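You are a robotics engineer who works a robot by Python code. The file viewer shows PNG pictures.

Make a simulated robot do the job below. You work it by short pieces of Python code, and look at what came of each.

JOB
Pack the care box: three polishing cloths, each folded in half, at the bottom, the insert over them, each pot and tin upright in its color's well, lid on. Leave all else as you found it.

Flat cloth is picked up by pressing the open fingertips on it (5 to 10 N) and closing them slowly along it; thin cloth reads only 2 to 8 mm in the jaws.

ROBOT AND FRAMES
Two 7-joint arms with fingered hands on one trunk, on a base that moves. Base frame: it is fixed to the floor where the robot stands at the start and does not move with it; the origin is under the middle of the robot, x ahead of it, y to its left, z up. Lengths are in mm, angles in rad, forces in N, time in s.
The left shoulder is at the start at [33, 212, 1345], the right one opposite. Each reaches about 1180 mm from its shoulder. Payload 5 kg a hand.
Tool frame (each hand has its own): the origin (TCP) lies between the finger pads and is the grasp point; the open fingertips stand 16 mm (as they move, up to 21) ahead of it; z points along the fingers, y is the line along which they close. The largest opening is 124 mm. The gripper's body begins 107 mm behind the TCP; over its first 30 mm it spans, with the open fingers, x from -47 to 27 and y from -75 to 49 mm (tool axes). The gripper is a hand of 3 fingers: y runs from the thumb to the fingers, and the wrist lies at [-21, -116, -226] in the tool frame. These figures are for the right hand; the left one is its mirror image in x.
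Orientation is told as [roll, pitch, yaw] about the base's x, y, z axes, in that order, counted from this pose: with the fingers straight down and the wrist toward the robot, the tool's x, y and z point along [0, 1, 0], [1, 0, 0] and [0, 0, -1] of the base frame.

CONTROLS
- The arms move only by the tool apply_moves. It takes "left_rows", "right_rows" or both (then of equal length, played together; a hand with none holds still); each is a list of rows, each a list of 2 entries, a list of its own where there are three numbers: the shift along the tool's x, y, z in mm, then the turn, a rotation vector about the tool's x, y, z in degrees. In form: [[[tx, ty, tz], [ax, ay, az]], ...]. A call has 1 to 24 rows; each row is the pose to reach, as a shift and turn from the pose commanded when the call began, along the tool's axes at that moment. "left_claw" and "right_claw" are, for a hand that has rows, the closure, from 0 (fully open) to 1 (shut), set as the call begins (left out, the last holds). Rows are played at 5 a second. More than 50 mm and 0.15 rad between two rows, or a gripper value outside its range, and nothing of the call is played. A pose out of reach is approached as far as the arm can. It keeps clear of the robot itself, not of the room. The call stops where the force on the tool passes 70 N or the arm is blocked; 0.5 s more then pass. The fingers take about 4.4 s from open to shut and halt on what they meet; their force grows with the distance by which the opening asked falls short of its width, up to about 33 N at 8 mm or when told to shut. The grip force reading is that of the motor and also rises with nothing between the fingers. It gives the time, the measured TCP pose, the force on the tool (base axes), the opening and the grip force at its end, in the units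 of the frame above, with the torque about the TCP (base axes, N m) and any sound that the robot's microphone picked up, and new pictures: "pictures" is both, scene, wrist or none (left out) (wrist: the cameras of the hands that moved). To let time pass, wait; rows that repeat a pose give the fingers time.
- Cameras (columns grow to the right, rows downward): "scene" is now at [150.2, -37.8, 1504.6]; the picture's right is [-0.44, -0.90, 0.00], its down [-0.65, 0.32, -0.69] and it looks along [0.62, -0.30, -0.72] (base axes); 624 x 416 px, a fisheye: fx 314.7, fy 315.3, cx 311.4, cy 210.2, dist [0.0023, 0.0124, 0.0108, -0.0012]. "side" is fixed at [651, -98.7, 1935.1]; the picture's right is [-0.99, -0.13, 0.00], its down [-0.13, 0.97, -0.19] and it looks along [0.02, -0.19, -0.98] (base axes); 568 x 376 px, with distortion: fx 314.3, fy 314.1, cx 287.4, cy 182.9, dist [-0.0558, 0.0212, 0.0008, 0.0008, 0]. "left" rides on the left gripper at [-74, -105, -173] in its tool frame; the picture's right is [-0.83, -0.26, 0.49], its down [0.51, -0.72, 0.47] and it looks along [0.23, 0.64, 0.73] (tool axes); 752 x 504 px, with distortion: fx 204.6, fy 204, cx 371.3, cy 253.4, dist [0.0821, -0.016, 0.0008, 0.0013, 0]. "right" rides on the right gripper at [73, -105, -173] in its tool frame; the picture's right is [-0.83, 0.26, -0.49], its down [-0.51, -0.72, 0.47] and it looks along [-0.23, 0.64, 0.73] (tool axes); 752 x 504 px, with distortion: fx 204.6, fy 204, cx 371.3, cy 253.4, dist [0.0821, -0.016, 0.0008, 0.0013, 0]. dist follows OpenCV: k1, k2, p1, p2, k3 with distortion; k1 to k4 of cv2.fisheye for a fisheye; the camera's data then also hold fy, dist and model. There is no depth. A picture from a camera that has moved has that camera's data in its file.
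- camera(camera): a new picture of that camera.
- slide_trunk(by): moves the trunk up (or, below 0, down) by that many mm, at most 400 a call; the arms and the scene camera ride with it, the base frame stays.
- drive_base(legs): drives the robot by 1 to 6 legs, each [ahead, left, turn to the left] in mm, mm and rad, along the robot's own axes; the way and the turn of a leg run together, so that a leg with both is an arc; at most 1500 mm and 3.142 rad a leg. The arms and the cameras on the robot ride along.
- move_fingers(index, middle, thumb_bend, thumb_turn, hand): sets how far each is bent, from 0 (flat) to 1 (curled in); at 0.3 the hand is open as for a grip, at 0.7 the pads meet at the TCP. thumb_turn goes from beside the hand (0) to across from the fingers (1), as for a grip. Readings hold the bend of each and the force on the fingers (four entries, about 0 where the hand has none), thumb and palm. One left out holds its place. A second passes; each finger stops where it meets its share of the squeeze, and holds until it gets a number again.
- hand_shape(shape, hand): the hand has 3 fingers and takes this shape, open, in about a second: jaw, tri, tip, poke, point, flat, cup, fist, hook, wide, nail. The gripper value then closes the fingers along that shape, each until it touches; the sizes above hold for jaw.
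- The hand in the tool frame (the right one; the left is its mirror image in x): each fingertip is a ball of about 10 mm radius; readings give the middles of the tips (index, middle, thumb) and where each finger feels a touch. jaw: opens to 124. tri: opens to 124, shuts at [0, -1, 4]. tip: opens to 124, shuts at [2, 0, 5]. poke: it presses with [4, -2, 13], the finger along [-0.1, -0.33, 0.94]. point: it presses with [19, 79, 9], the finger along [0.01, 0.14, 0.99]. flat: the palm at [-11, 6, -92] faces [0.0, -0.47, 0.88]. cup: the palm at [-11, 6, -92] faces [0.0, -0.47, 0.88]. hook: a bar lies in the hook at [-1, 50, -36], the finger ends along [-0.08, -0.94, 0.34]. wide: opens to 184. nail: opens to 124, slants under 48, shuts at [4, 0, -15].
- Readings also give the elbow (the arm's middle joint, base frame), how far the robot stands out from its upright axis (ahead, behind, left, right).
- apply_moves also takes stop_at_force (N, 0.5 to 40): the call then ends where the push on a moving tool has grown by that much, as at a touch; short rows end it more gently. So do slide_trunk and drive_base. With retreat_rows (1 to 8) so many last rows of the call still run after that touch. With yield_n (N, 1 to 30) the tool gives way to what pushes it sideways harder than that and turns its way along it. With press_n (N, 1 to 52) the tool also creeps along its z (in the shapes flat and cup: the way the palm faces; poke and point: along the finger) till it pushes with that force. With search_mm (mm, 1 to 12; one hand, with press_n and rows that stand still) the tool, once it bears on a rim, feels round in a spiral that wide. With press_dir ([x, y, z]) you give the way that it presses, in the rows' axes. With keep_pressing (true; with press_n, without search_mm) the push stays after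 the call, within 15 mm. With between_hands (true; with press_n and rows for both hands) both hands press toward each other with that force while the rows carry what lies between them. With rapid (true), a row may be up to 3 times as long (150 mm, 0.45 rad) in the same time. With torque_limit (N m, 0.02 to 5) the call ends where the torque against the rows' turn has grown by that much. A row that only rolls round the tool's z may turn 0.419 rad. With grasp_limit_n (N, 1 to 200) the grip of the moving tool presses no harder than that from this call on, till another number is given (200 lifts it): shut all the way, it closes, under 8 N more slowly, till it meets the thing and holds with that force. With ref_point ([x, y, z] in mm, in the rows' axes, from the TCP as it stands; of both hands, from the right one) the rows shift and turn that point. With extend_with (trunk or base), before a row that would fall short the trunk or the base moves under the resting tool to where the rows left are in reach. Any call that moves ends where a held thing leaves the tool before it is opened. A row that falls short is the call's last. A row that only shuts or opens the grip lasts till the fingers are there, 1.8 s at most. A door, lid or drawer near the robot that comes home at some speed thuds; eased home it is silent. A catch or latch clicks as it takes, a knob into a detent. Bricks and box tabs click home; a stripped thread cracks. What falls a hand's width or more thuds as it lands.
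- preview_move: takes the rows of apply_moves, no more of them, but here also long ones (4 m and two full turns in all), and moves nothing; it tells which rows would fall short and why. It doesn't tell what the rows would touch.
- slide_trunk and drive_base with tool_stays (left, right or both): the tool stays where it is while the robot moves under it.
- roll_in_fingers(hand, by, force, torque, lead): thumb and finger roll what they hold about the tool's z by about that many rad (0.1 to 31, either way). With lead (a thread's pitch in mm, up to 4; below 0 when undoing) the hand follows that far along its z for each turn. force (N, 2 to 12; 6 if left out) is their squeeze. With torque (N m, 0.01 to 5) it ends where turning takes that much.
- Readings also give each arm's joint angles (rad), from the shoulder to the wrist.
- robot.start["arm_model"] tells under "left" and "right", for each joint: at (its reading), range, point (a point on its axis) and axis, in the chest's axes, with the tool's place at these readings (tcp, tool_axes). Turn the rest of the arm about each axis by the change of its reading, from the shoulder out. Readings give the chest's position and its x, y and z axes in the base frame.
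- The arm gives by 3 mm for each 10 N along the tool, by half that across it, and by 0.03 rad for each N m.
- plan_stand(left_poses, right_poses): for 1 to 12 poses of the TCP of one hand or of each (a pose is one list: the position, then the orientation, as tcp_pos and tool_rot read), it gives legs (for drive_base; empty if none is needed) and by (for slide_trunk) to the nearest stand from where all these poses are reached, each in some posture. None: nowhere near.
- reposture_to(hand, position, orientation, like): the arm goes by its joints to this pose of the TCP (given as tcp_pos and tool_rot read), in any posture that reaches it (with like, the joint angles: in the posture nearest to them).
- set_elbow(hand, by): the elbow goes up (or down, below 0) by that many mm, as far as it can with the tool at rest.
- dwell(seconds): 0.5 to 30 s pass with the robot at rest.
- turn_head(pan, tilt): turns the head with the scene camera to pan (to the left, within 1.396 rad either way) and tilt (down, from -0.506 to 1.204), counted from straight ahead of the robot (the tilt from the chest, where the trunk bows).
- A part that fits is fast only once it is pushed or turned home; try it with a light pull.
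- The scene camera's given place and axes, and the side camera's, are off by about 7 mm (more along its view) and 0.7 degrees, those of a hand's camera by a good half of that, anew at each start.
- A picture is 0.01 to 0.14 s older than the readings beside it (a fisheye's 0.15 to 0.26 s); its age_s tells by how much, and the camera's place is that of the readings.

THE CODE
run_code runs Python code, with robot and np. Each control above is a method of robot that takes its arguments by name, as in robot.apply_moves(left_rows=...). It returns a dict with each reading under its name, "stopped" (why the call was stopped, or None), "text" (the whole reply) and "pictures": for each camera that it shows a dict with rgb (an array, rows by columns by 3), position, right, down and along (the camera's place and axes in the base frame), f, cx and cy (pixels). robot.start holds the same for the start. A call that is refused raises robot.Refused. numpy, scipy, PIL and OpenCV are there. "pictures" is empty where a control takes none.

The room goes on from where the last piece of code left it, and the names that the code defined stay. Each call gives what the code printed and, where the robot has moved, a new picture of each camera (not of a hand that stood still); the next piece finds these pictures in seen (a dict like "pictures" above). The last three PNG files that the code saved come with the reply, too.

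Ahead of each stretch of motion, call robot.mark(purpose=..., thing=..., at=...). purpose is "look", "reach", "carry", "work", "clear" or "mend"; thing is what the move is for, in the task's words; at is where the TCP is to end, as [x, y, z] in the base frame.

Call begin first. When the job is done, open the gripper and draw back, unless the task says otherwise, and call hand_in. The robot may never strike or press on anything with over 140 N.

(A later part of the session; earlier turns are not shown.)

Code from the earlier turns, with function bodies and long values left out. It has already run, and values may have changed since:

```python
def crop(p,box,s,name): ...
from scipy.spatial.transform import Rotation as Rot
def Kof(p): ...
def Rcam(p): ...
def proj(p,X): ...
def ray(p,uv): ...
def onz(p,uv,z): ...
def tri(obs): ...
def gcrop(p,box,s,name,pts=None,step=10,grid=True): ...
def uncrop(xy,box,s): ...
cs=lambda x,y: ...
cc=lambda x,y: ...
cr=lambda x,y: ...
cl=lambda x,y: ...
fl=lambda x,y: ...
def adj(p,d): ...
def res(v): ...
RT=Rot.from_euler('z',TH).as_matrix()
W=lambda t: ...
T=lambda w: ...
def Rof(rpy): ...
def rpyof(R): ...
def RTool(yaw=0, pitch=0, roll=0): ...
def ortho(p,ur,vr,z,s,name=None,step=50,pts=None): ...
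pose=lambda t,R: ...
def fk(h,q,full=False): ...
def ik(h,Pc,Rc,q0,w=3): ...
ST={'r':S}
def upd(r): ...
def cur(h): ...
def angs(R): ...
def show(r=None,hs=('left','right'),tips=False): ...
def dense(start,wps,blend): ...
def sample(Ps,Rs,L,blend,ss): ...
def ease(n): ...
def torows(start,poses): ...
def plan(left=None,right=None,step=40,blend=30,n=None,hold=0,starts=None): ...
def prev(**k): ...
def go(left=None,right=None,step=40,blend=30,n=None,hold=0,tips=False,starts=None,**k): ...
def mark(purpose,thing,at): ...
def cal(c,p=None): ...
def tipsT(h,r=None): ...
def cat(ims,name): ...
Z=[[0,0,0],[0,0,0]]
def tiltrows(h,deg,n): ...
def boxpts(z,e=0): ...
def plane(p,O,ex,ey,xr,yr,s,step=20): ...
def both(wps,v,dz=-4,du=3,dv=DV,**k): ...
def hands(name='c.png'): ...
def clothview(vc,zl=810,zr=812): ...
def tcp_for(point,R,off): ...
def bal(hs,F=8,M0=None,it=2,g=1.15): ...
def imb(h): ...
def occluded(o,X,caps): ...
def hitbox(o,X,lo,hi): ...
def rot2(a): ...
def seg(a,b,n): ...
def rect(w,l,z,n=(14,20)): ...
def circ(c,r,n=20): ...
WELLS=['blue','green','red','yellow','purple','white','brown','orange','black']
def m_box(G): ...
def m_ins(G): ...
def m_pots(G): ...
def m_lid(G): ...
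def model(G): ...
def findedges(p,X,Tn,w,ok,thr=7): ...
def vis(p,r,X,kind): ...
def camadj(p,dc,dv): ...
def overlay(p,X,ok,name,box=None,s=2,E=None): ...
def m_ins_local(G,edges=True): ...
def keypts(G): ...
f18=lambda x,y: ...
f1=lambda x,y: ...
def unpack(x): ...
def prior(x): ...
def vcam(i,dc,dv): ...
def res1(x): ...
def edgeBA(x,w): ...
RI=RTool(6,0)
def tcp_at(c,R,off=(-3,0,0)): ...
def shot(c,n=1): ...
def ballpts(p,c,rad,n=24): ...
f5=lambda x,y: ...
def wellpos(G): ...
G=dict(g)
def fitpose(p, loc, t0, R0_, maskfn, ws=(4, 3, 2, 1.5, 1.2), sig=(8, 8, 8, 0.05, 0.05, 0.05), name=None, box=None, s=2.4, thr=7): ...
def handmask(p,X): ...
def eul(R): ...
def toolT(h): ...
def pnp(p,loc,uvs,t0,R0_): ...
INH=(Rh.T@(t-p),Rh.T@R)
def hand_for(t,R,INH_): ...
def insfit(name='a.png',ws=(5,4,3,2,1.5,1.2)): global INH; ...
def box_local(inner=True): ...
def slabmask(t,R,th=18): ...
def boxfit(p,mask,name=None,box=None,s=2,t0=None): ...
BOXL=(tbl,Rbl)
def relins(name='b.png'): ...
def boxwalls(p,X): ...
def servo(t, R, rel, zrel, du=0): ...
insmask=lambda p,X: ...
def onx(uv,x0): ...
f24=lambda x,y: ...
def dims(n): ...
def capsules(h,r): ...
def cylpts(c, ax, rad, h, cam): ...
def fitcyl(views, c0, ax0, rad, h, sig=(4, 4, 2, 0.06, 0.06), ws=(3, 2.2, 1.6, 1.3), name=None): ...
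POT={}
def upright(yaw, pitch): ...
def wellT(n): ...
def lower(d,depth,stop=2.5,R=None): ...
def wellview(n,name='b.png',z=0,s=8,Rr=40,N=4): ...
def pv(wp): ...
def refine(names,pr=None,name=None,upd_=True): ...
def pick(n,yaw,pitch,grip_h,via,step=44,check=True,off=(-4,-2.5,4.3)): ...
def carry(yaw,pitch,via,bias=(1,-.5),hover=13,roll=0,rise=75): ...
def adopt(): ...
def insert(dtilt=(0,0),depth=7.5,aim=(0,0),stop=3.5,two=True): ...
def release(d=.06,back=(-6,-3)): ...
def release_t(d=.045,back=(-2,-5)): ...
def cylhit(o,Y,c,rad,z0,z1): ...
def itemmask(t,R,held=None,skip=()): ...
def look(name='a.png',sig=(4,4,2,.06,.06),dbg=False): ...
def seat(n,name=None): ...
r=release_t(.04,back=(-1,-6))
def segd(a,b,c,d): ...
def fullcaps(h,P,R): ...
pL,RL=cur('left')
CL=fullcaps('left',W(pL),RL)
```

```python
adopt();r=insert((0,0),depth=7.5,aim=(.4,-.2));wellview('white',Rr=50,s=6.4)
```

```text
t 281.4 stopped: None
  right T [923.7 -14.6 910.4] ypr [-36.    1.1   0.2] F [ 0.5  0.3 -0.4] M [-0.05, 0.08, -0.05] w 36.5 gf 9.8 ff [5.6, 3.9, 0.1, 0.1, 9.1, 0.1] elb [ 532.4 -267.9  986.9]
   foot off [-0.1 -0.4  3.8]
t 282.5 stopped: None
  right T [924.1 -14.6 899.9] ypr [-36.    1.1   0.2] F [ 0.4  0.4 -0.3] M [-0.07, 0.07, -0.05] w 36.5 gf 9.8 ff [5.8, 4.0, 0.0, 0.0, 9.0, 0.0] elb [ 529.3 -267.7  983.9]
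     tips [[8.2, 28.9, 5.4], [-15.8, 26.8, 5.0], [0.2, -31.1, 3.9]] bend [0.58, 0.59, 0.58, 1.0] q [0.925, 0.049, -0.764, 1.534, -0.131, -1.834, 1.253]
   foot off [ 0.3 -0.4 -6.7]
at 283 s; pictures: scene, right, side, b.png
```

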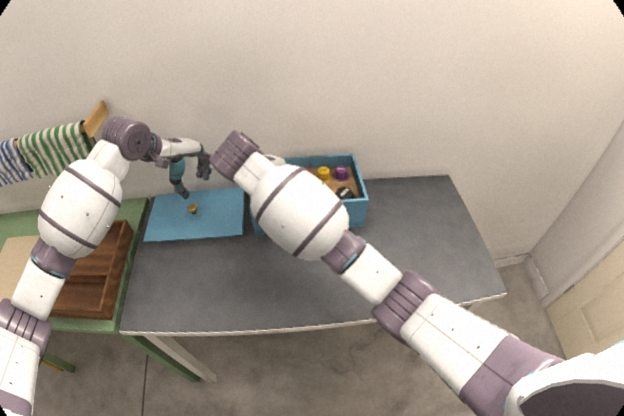

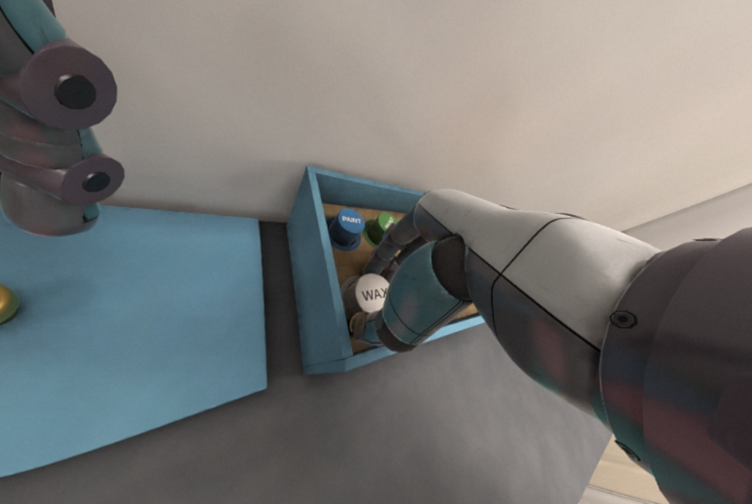

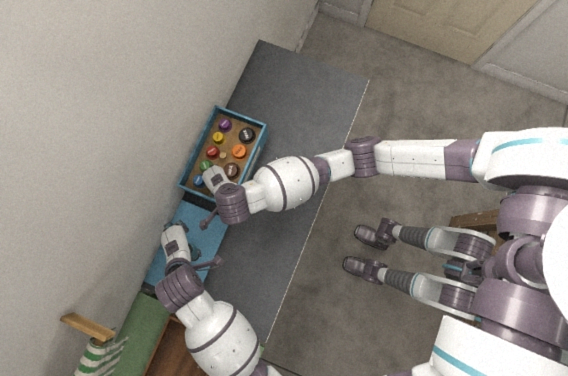

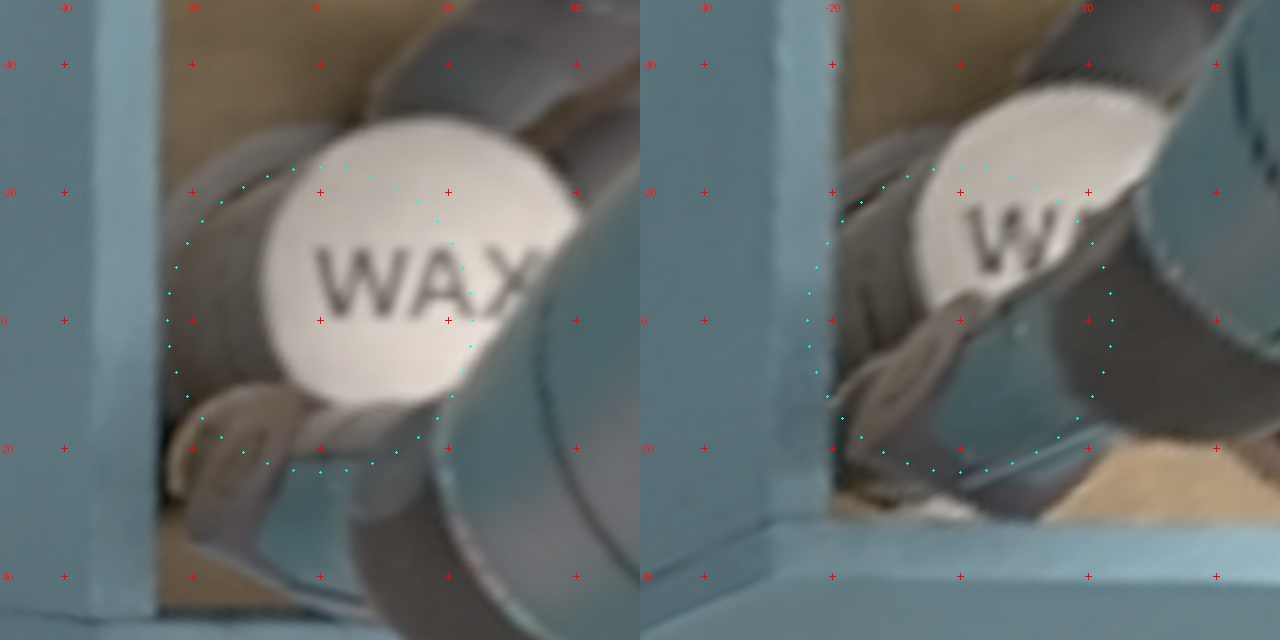

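```python
r=release_t(.04,back=(-2,-14))
pr=shot('right',4);KN=[pr]
p,Rb=cur('right')
# camera in the tool frame
cp=Rb.T@(np.array(pr['position'])-W(p));cR=Rcam(pr)@Rb
def fakecam(P,R,base=pr):
    q=dict(base);q['position']=W(P)+R@cp;M=cR@R.T;q['right'],q['down'],q['along']=M[0],M[1],M[2];return q
cor=np.array([[G['bu']+a*G['bW']/2,G['bv']+b*G['bL']/2,920] for a in(-1,1) for b in(-1,1)])
for P,y,pt in(((900,-400,970),45,0),((880,-400,960),35,-8),((900,-390,950),30,-8),((930,-390,940),35,-8)):
    R=RTool(y,pt);q=fakecam(np.array(P,float),R);CR=fullcaps('right',W(P),R)
    print(P,y,pt,T(q['position']),proj(q,W(cor)).round(0).tolist(),occluded(np.array(q['position']),W(cor),CR[:11]))
m=proj(pr,W(np.array([[G['lu'],G['lv'],835.]])))[0];print(m)
crop(pr,(0,int(m[1])-60,140,int(m[1])+60),6,'b.png')
```

```text
t 283.8 stopped: None
  right T [924.  -14.6 899. ] ypr [-36.    1.1   0.2] F [0.4 0.5 0.2] M [-0.07, 0.07, -0.07] w 50.4 gf 0.0 ff [0.1, 0.0, 0.1, 0.0, 0.0, 0.0] elb [ 529.1 -267.5  982.9]
     tips [[7.6, 33.5, 4.9], [-15.5, 32.0, 4.3], [0.2, -31.1, 3.9]] bend [0.54, 0.56, 0.57, 1.0] q [0.925, 0.049, -0.764, 1.534, -0.133, -1.833, 1.255]
t 285.1 stopped: None
  right T [922.1 -28.1 957.8] ypr [-36.    1.    0.3] F [ 0.5  0.2 -0.2] M [-0.05, 0.05, -0.02] w 50.4 gf 0.0 ff [0.0, 0.0, 0.0, 0.0, 0.0, 0.0] elb [ 545.9 -275.9  998. ]
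white seat [  1.6  -1.6 -13.4] top [ 1.6 -1.9 16.9] [ 0.1 -0.5] ([36, 39], 0.17, 0.89)
(900, -400, 970) 45 0 [ 774.2 -426.3 1142.8] [[292.0, 218.0], [233.0, 57.0], [398.0, 213.0], [339.0, 98.0]] [False False  True False]
(880, -400, 960) 35 -8 [ 732.7 -417.3 1116.2] [[289.0, 223.0], [185.0, 62.0], [383.0, 210.0], [303.0, 104.0]] [False False False False]
(900, -390, 950) 30 -8 [ 751.8 -394.4 1106.2] [[272.0, 230.0], [129.0, 39.0], [375.0, 206.0], [277.0, 89.0]] [False False False False]
(930, -390, 940) 35 -8 [ 782.7 -407.3 1096.2] [[251.0, 224.0], [134.0, 30.0], [375.0, 209.0], [285.0, 89.0]] [False False False False]
[ 16.1 329.5]
at 285 s; pictures: scene, right, side, c.png, b.png
```

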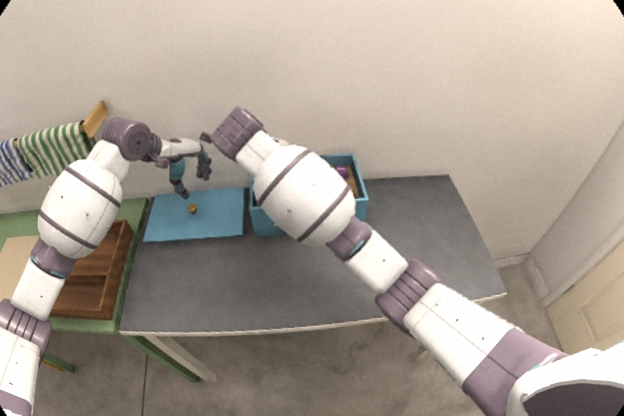

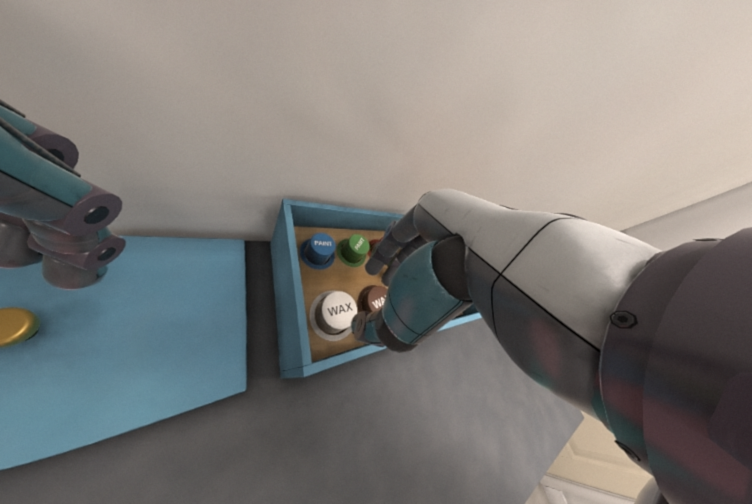

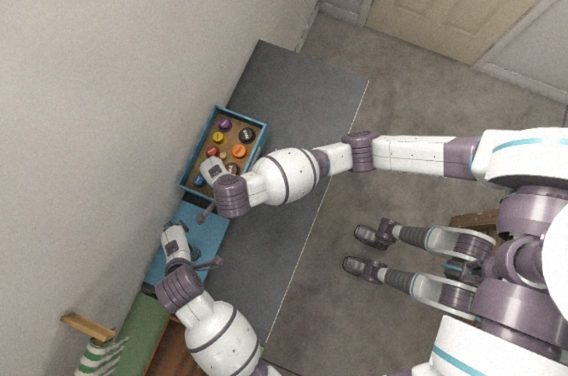

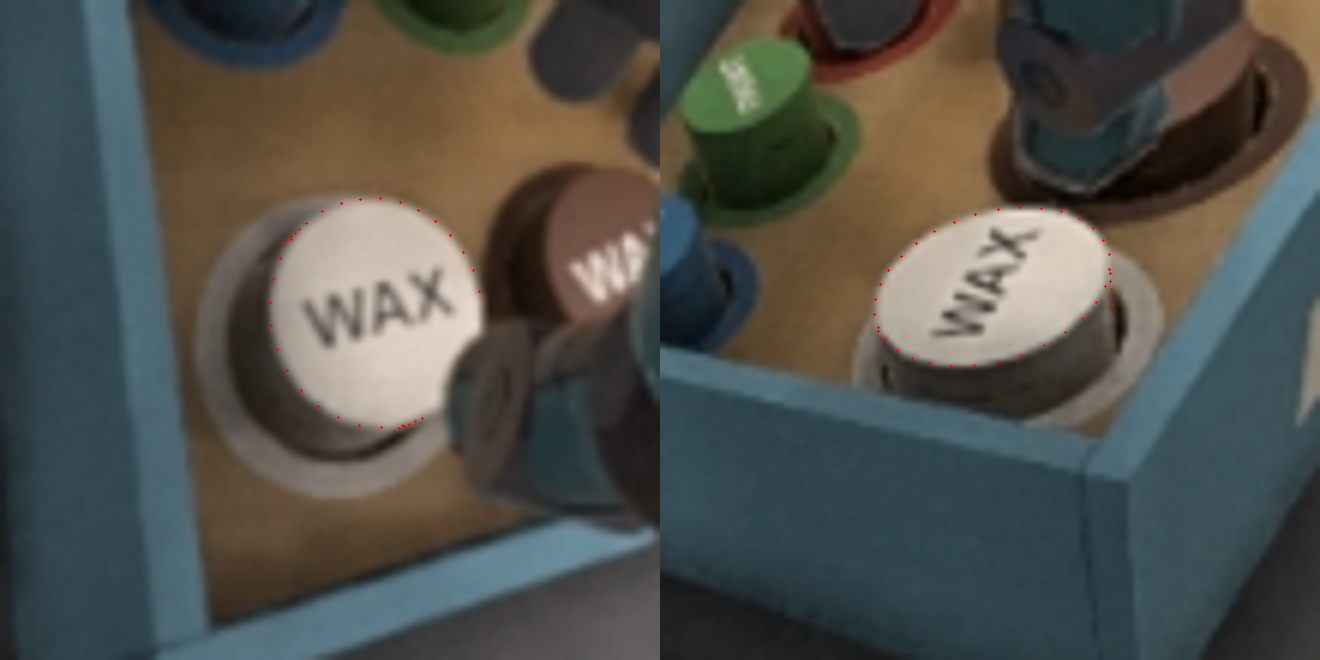

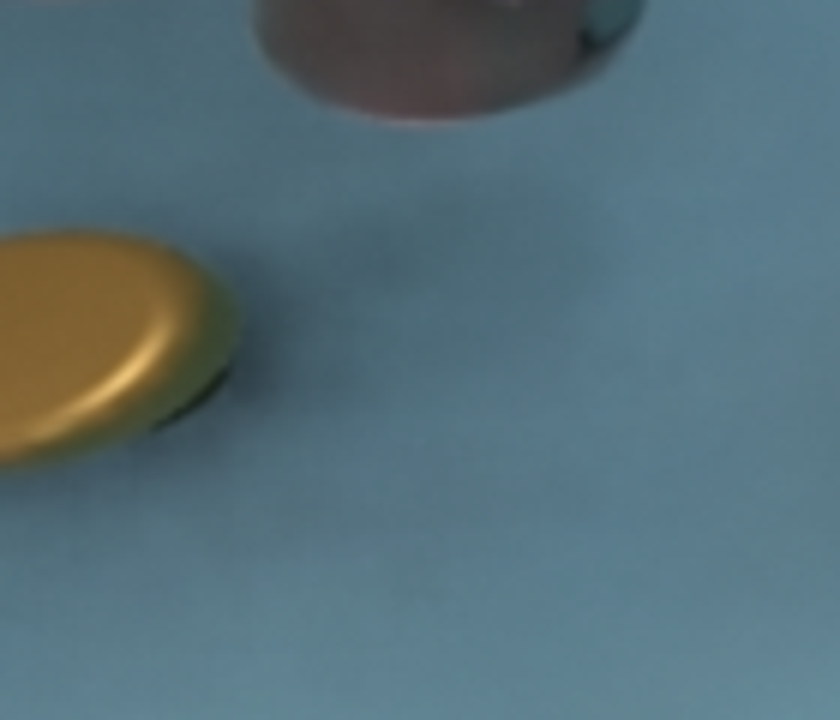

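```python
print(angs(RI),INH[0],np.degrees(Rot.from_matrix(INH[1]@np.array([[0,1,0],[1,0,0],[0,0,-1.]]).T).as_rotvec()))
p,Rb=cur('right');tg=np.array([880,-400,960.]);mark('clear','white tin',tg)
r=go(right=[(np.array([905,-150,972.]),RTool(-14,-2)),(tg,RTool(33,-8))],step=44,blend=50,right_claw=.5)
pr=shot('right',4);pl=shot('left',4)
for n in WELLS: seat(n)
tb,Rb_,qb=boxfit(pr,handmask,'a.png',(130,20,440,330),3);print('box R',tb,eul(Rb_),qb);BOXR=(tb,Rb_)
tb,Rb_,qb=boxfit(pl,handmask,'b.png',(360,0,680,290),3);print('box L',tb,eul(Rb_),qb,'before',BOXL[0],eul(BOXL[1]))
m=proj(pr,W(np.array([[G['lu'],G['lv'],835.]])))[0];print(m)
```

```text
[6. 0. 0.] [-5.9 -0.3 17.6] [1.3 3.1 4.9]
t 287.8 stopped: None
  right T [ 878.4 -399.7  961. ] ypr [32.7 -8.1  0.1] F [0.5 0.4 0. ] M [-0.07, 0.07, 0.01] w 59.4 gf 0.0 ff [0.0, 0.0, 0.0, 0.0, 0.0, 0.1] elb [ 357.7 -649.4 1088.9]
blue seat [  1.5   0.7 -14.4] top [ 0.9 -0.1 25.9] [-0.9 -1.1] ([39, 40], 0.31, 0.82)
green seat [  1.   -0.8 -14.8] top [ 0.5 -1.3 25.6] [-0.7 -0.8] ([40, 41], 0.38, 0.8)
red seat [  1.   -2.1 -14.6] top [-0.4 -2.9 25.7] [-1.9 -1.2] ([44, 41], 0.32, 0.79)
yellow seat [  1.9  -3.6 -14.9] top [ 0.4 -3.9 25.4] [-2.1 -0.5] ([43, 42], 0.29, 0.96)
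purple seat [  1.2  -2.9 -15. ] top [-0.6 -3.1 25.3] [-2.6 -0.4] ([41, 42], 0.26, 0.93)
white seat [  2.4  -2.9 -15.3] top [ 2.  -3.3 15.1] [-0.7 -0.8] ([38, 39], 0.32, 0.78)
brown seat [  1.5  -2.  -15.9] top [ 1.6 -2.2 14.4] [ 0.2 -0.4] ([37, 37], 0.29, 0.77)
orange seat [  2.5  -4.3 -15.2] top [ 2.2 -4.4 15.1] [-0.5 -0.2] ([38, 39], 0.3, 0.75)
black seat [  2.6  -3.3 -15.9] top [ 2.6 -3.3 14.4] [-0.   0.1] ([31, 38], 0.32, 0.77)
box R [ 964.6 -118.9  918.3] [0.11, -0.05, -0.11] (151, 0.17, 0.99)
box L [ 963.3 -118.   918.3] [-0.0, 0.05, -0.01] (176, 0.1, 0.99) before [ 963.4 -117.4  918.6] [-0.47, 0.09, 0.06]
[197.4  69.1]
at 288 s; pictures: scene, right, side, a.png, b.png
```

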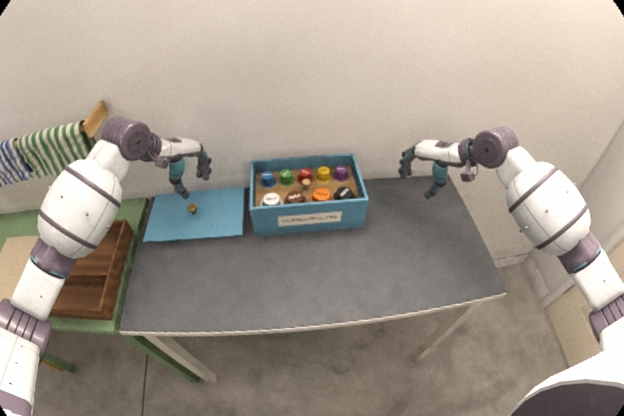

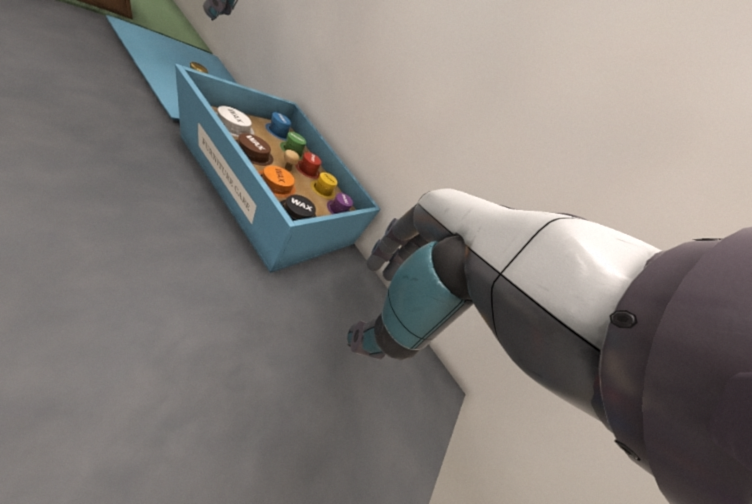

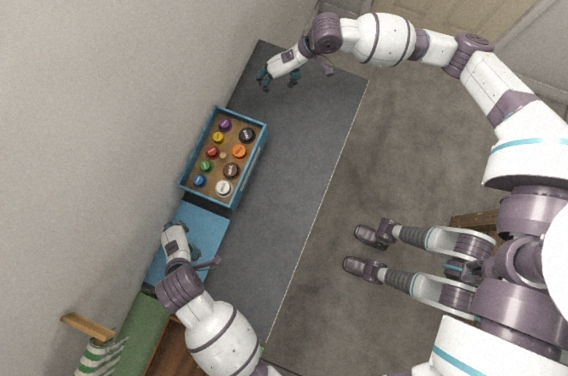

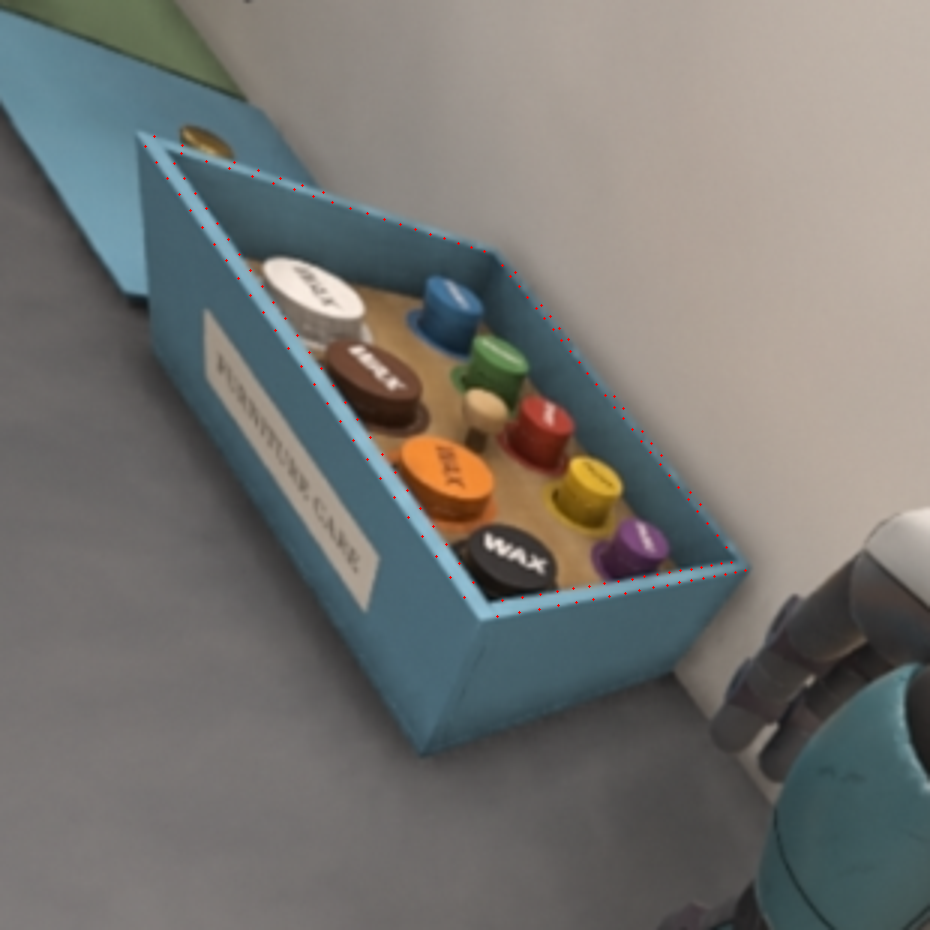

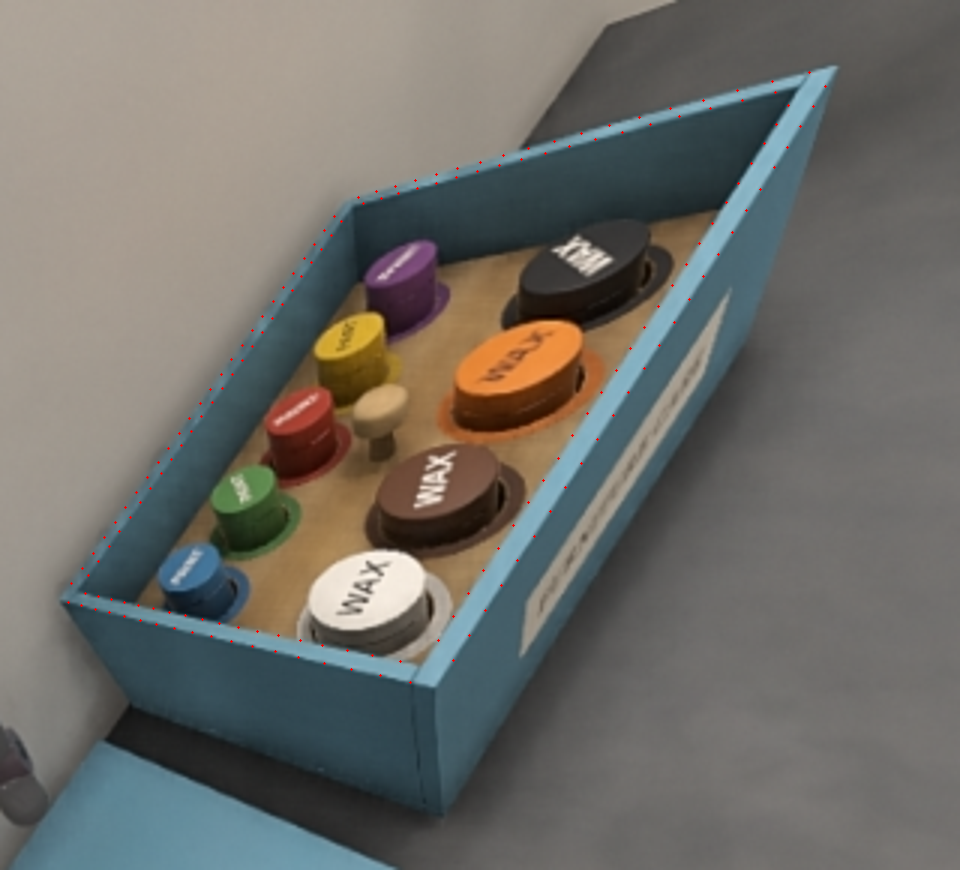

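```python
BOXL=(tb,Rb_)
def lid_local(): return rect(G['lW'],G['lL'],0,(18,26))
def boxblock(p,X): return hitbox(np.array(p['position']),X,np.array([G['bu']-99,G['bv']-156,800]),np.array([G['bu']+99,G['bv']+156,921]))
t,R,q=fitpose(pl,lid_local(),np.array([G['lu'],G['lv'],G['lz']]),rot2(G['la']),lambda p,X:handmask(p,X)&~boxblock(p,X),ws=(4,3,2,1.5),sig=(4,4,2,.004,.004,.01),thr=5)
print('lid L',t,eul(R),q);LID=(t,R)
RLid=RTool(-30,-3)
tg=tcp_at(t+[0,0,13],RLid,(3.5,-.5,4.3));print(tg)
print(robot.preview_move(**plan(left=[(tg+[0,0,50],RLid),(tg,RLid),(tg+[-20,0,150],RLid),(tg+[-10,-345,150],RLid),(tg+[0,-345,108],RLid)],n=24))['text'][:200])
mark('reach','lid',tg)
r=go(left=[(tg+[-3,-4,75],RLid),(tg+[0,0,42],RLid)],step=36,blend=25,left_claw=1-46/124,tips=True)
pl=shot('left',4)
t,R,q=fitpose(pl,lid_local(),LID[0],LID[1],lambda p,X:handmask(p,X)&~boxblock(p,X),ws=(4,3,2,1.5),sig=(4,4,3,.006,.006,.01),thr=5,name='a.png',box=(150,100,752,504),s=2)
print('lid L',t,eul(R),q);LID=(t,R)
m=proj(pl,W(t[None]+[0,0,18]))[0].astype(int);crop(pl,(m[0]-50,m[1]-60,m[0]+50,m[1]+40),8,'b.png')
```

```text
lid L [964.8 226.7 814.9] [-0.23, 0.11, 0.08] (69, 0.07, 1.0)
[963.3 223.5 832.2]
every row is in reach
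left fingertips at the last pose, as now bent (base frame): [[923.0, -390.0, 938.0], [941.0, -373.0, 939.0], [875.0, -331.0, 936.0]]
t 289.3 stopped: None
  left T [963.  222.6 874.6] ypr [-30.1  -3.1  -0.1] F [ 0.6 -0.8  0.2] M [0.13, 0.1, 0.03] w 46.8 gf 0.1 ff [0.0, 0.0, 0.0, 0.0, 0.0, 0.0] elb [ 447.8  450.6 1048. ]
     tips [[-7.8, 32.5, 5.4], [16.5, 32.8, 3.5], [0.4, -34.3, 3.9]] bend [0.55, 0.55, 0.55, 1.0] q [0.848, 0.709, -0.565, 1.534, 0.965, -1.033, -0.147]
lid L [965.2 226.1 815.3] [-0.27, 0.03, 0.05] (64, 0.09, 1.0)
at 289 s; pictures: scene, left, side, a.png, b.png
```

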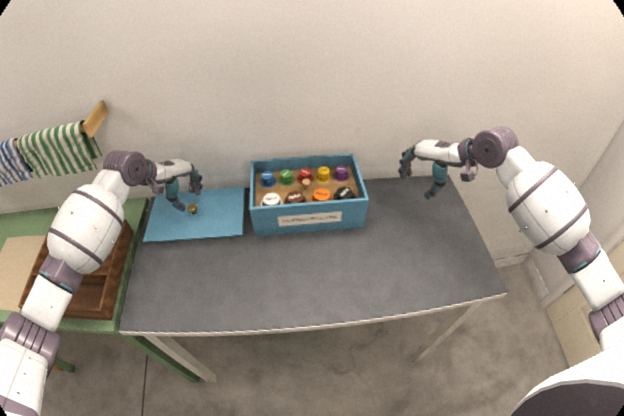

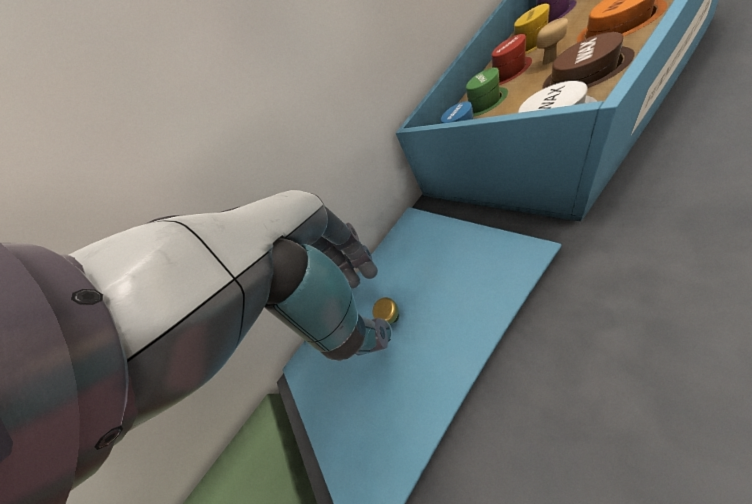

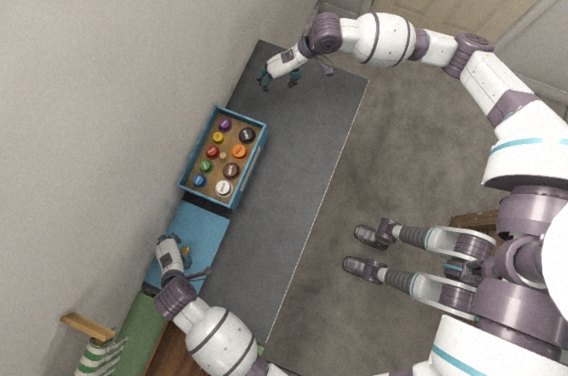

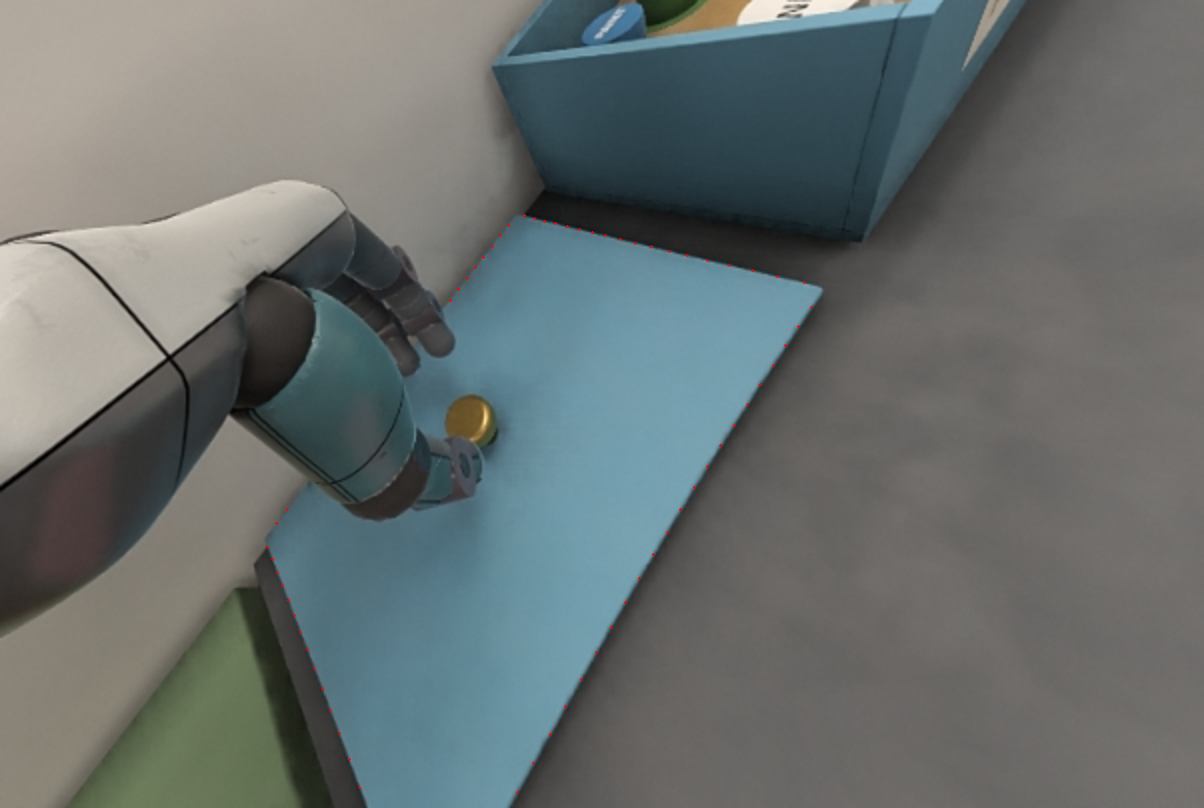

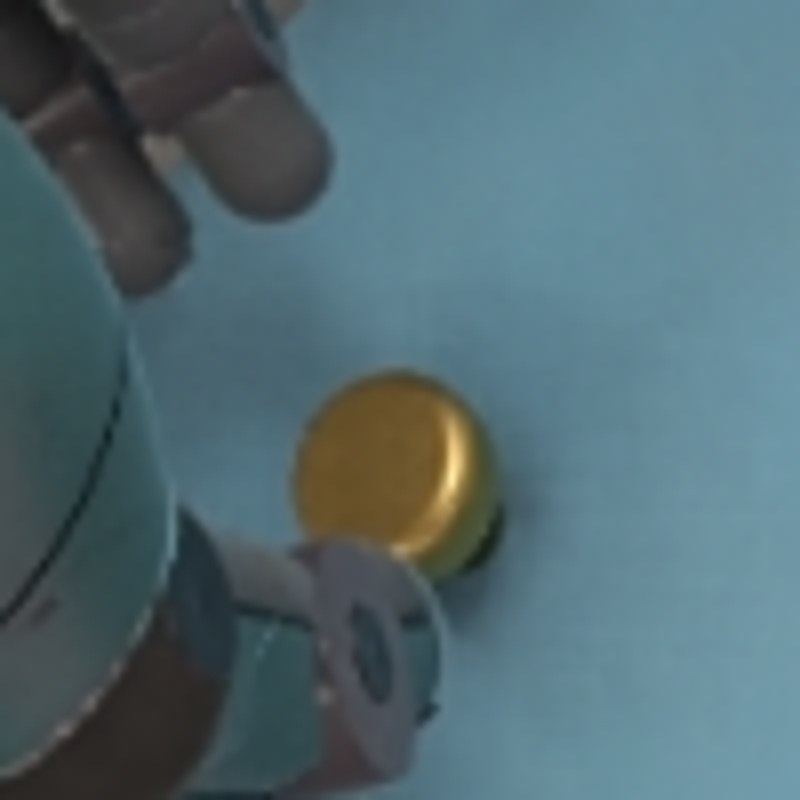

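```python
from PIL import ImageDraw
def knobview(p,t,name=None,s=11):
    o=T(p['position']);d=t-o;d[2]=0;d/=np.linalg.norm(d);ex=np.array([d[1],-d[0],0])
    im=plane(p,W(t),RT@ex,np.array([0,0,-1.]),(-25,25),(-55,15),s,step=5);dr=ImageDraw.Draw(im)
    # model rings, seen from the camera and carried onto that plane
    for rad,z,col in((6,0,'cyan'),(13,20,'lime'),(13,27,'white')):
        X=circ(t+[0,0,z],rad,36)[0];k=((t-o)@d)/((X-o)@d);Y=o+(X-o)*k[:,None]-t
        for y in Y: x_=(y@ex+25)*s;y_=(-y[2]+55)*s;dr.ellipse([x_-1.5,y_-1.5,x_+1.5,y_+1.5],fill=col)
    return im
cat([knobview(pl,LID[0]),knobview(pr,LID[0]+[0,0,1])],'a.png')
```

```text
at 289 s; pictures: a.png
```

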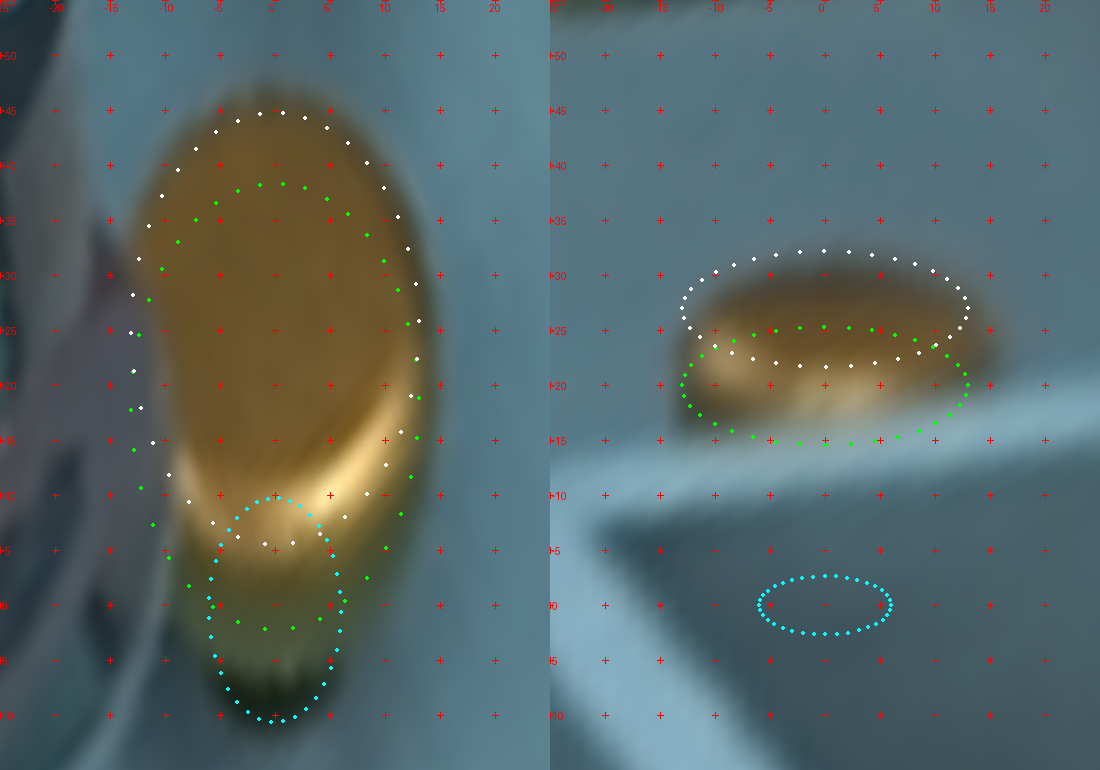

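```python
tg=tcp_at(LID[0]+[0,0,11.7],RLid,(3.5,-.8,4.3));print(tg)
r=go(left=[(tg+[0,0,20],RLid),(tg,RLid)],step=12,blend=5,stop_at_force=3,tips=True)
if not r['stopped']:
    r=upd(robot.apply_moves(left_rows=[Z],left_claw=1,grasp_limit_n=22));show(hs=['left'],tips=True);print(r.get('left_touch'))
def lidfit(name=None,t0=None,R0_=None,sig=(4,4,4,.02,.02,.03),ws=(5,3.5,2.5,1.8,1.3)):
    pl=shot('left',2);p,Rh=toolT('left')
    if t0 is None: t0=p+Rh@LH[0];R0_=Rh@LH[1]
    t,R,q=fitpose(pl,lid_local(),t0,R0_,lambda p,X:handmask(p,X)&(~boxblock(p,X)|(T(X)[:,2]>921)),ws=ws,sig=sig,thr=5,name=name,box=(150,100,752,504),s=2)
    LH[:]=[Rh.T@(t-p),Rh.T@R];print('lid',t,eul(R),q,'in hand',LH[0]);return t,R
LH=[None,None]
t,R=lidfit('a.png',*LID)
pl=seen['left'];crop(pl,(320,230,440,370),6,'b.png')
```

```text
[963.9 222.8 831.3]
t 291.5 stopped: None
  left T [964.1 222.9 831.1] ypr [-30.2  -3.1   0. ] F [-0.  -0.7 -0.3] M [0.1, -0.02, 0.06] w 46.8 gf 0.0 ff [0.0, 0.0, 0.1, 0.0, 0.1, 0.0] elb [ 443.2  440.9 1035.1]
     tips [[-7.8, 32.5, 5.4], [16.5, 32.8, 3.5], [0.4, -34.3, 3.9]] bend [0.55, 0.55, 0.55, 1.0] q [0.82, 0.684, -0.576, 1.475, 0.956, -0.97, -0.188]
t 294.0 stopped: None
  left T [964.2 223.3 831. ] ypr [-30.1  -2.8   0. ] F [-0.1 -0.4 -0.2] M [0.15, 0.21, 0.02] w 16.6 gf 15.8 ff [10.8, 5.9, 0.0, 0.1, 18.1, 0.0] elb [ 443.2  440.9 1035.1]
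     tips [[-8.3, 17.8, 5.8], [14.5, 13.6, 4.2], [0.2, -20.2, 2.7]] bend [0.65, 0.68, 0.63, 1.0] q [0.822, 0.684, -0.578, 1.473, 0.956, -0.974, -0.187]
[[-6.0, 15.5, -2.6], [10.9, 11.6, -1.8], [-1.8, -18.2, 4.5]]
lid [966.6 225.5 816.9] [-0.24, -1.13, 0.04] (54, 0.09, 1.0) in hand [ 3.1  0.3 14.1]
at 294 s; pictures: scene, left, side, a.png, b.png
```

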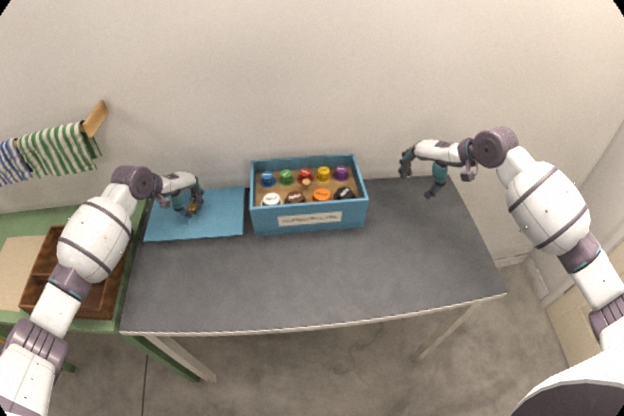

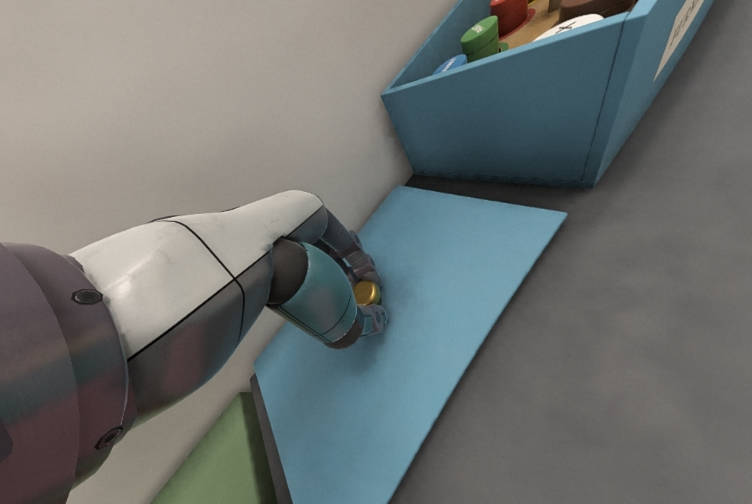

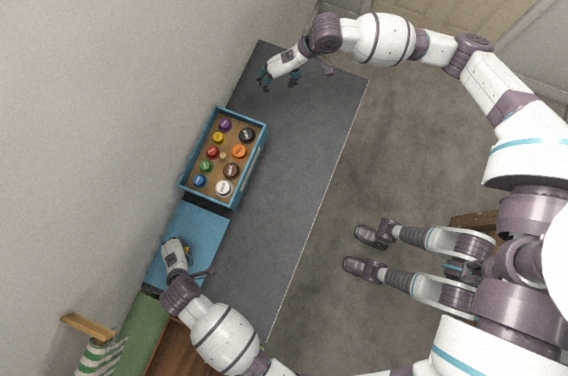

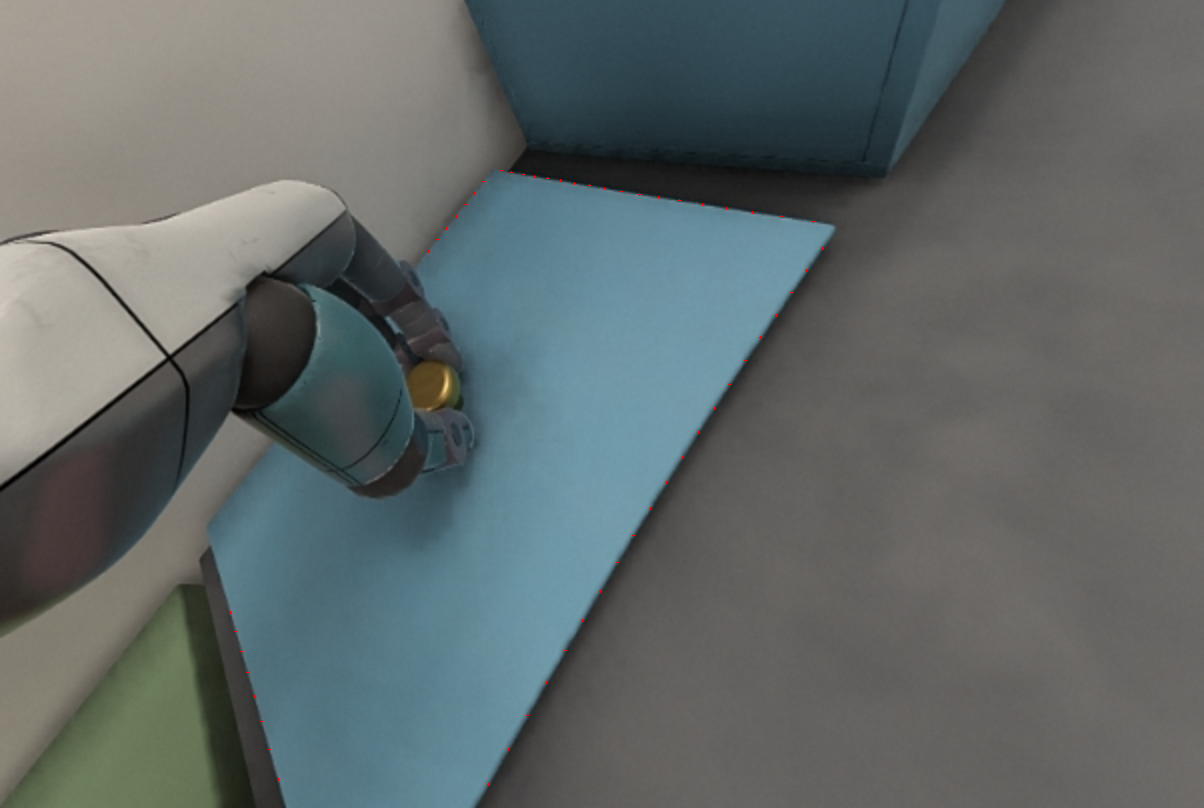

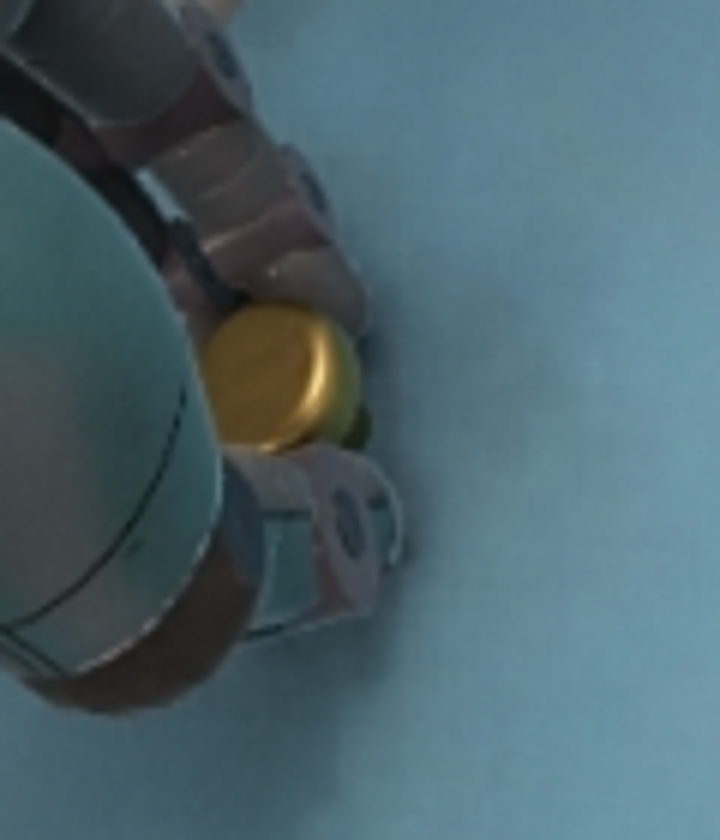

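```python
p,Rb=cur('left');mark('carry','lid',[962,-120,940])
r=go(left=[(p+[-3,0,15],Rb),(p+[-12,0,42],Rb)],step=14,blend=8,tips=True);print(r.get('left_touch'))
t,R=lidfit('a.png',sig=(5,5,5,.08,.08,.08),ws=(12,8,5,3.5,2.5,1.8,1.3))
```

```text
t 295.5 stopped: None
  left T [952.8 223.6 873.2] ypr [-30.1  -3.1   0. ] F [-0.  -0.3 -3.8] M [0.02, -0.01, 0.03] w 13.2 gf 22.0 ff [22.7, 4.6, 0.0, 0.0, 20.9, 0.0] elb [ 438.1  456.5 1045.9]
     tips [[-10.0, 16.8, 5.0], [16.5, 11.2, 3.6], [-0.5, -18.1, 2.9]] bend [0.65, 0.7, 0.64, 1.0] q [0.826, 0.723, -0.557, 1.566, 0.96, -1.033, -0.133]
[[-6.8, 16.2, 2.2], [11.6, 12.2, -2.2], [-0.2, -13.2, -1.3]]
lid [957.3 224.7 860.4] [-1.97, -3.69, 1.08] (55, 0.09, 1.0) in hand [ 3.2  2.5 13. ]
at 295 s; pictures: scene, left, side, a.png
```

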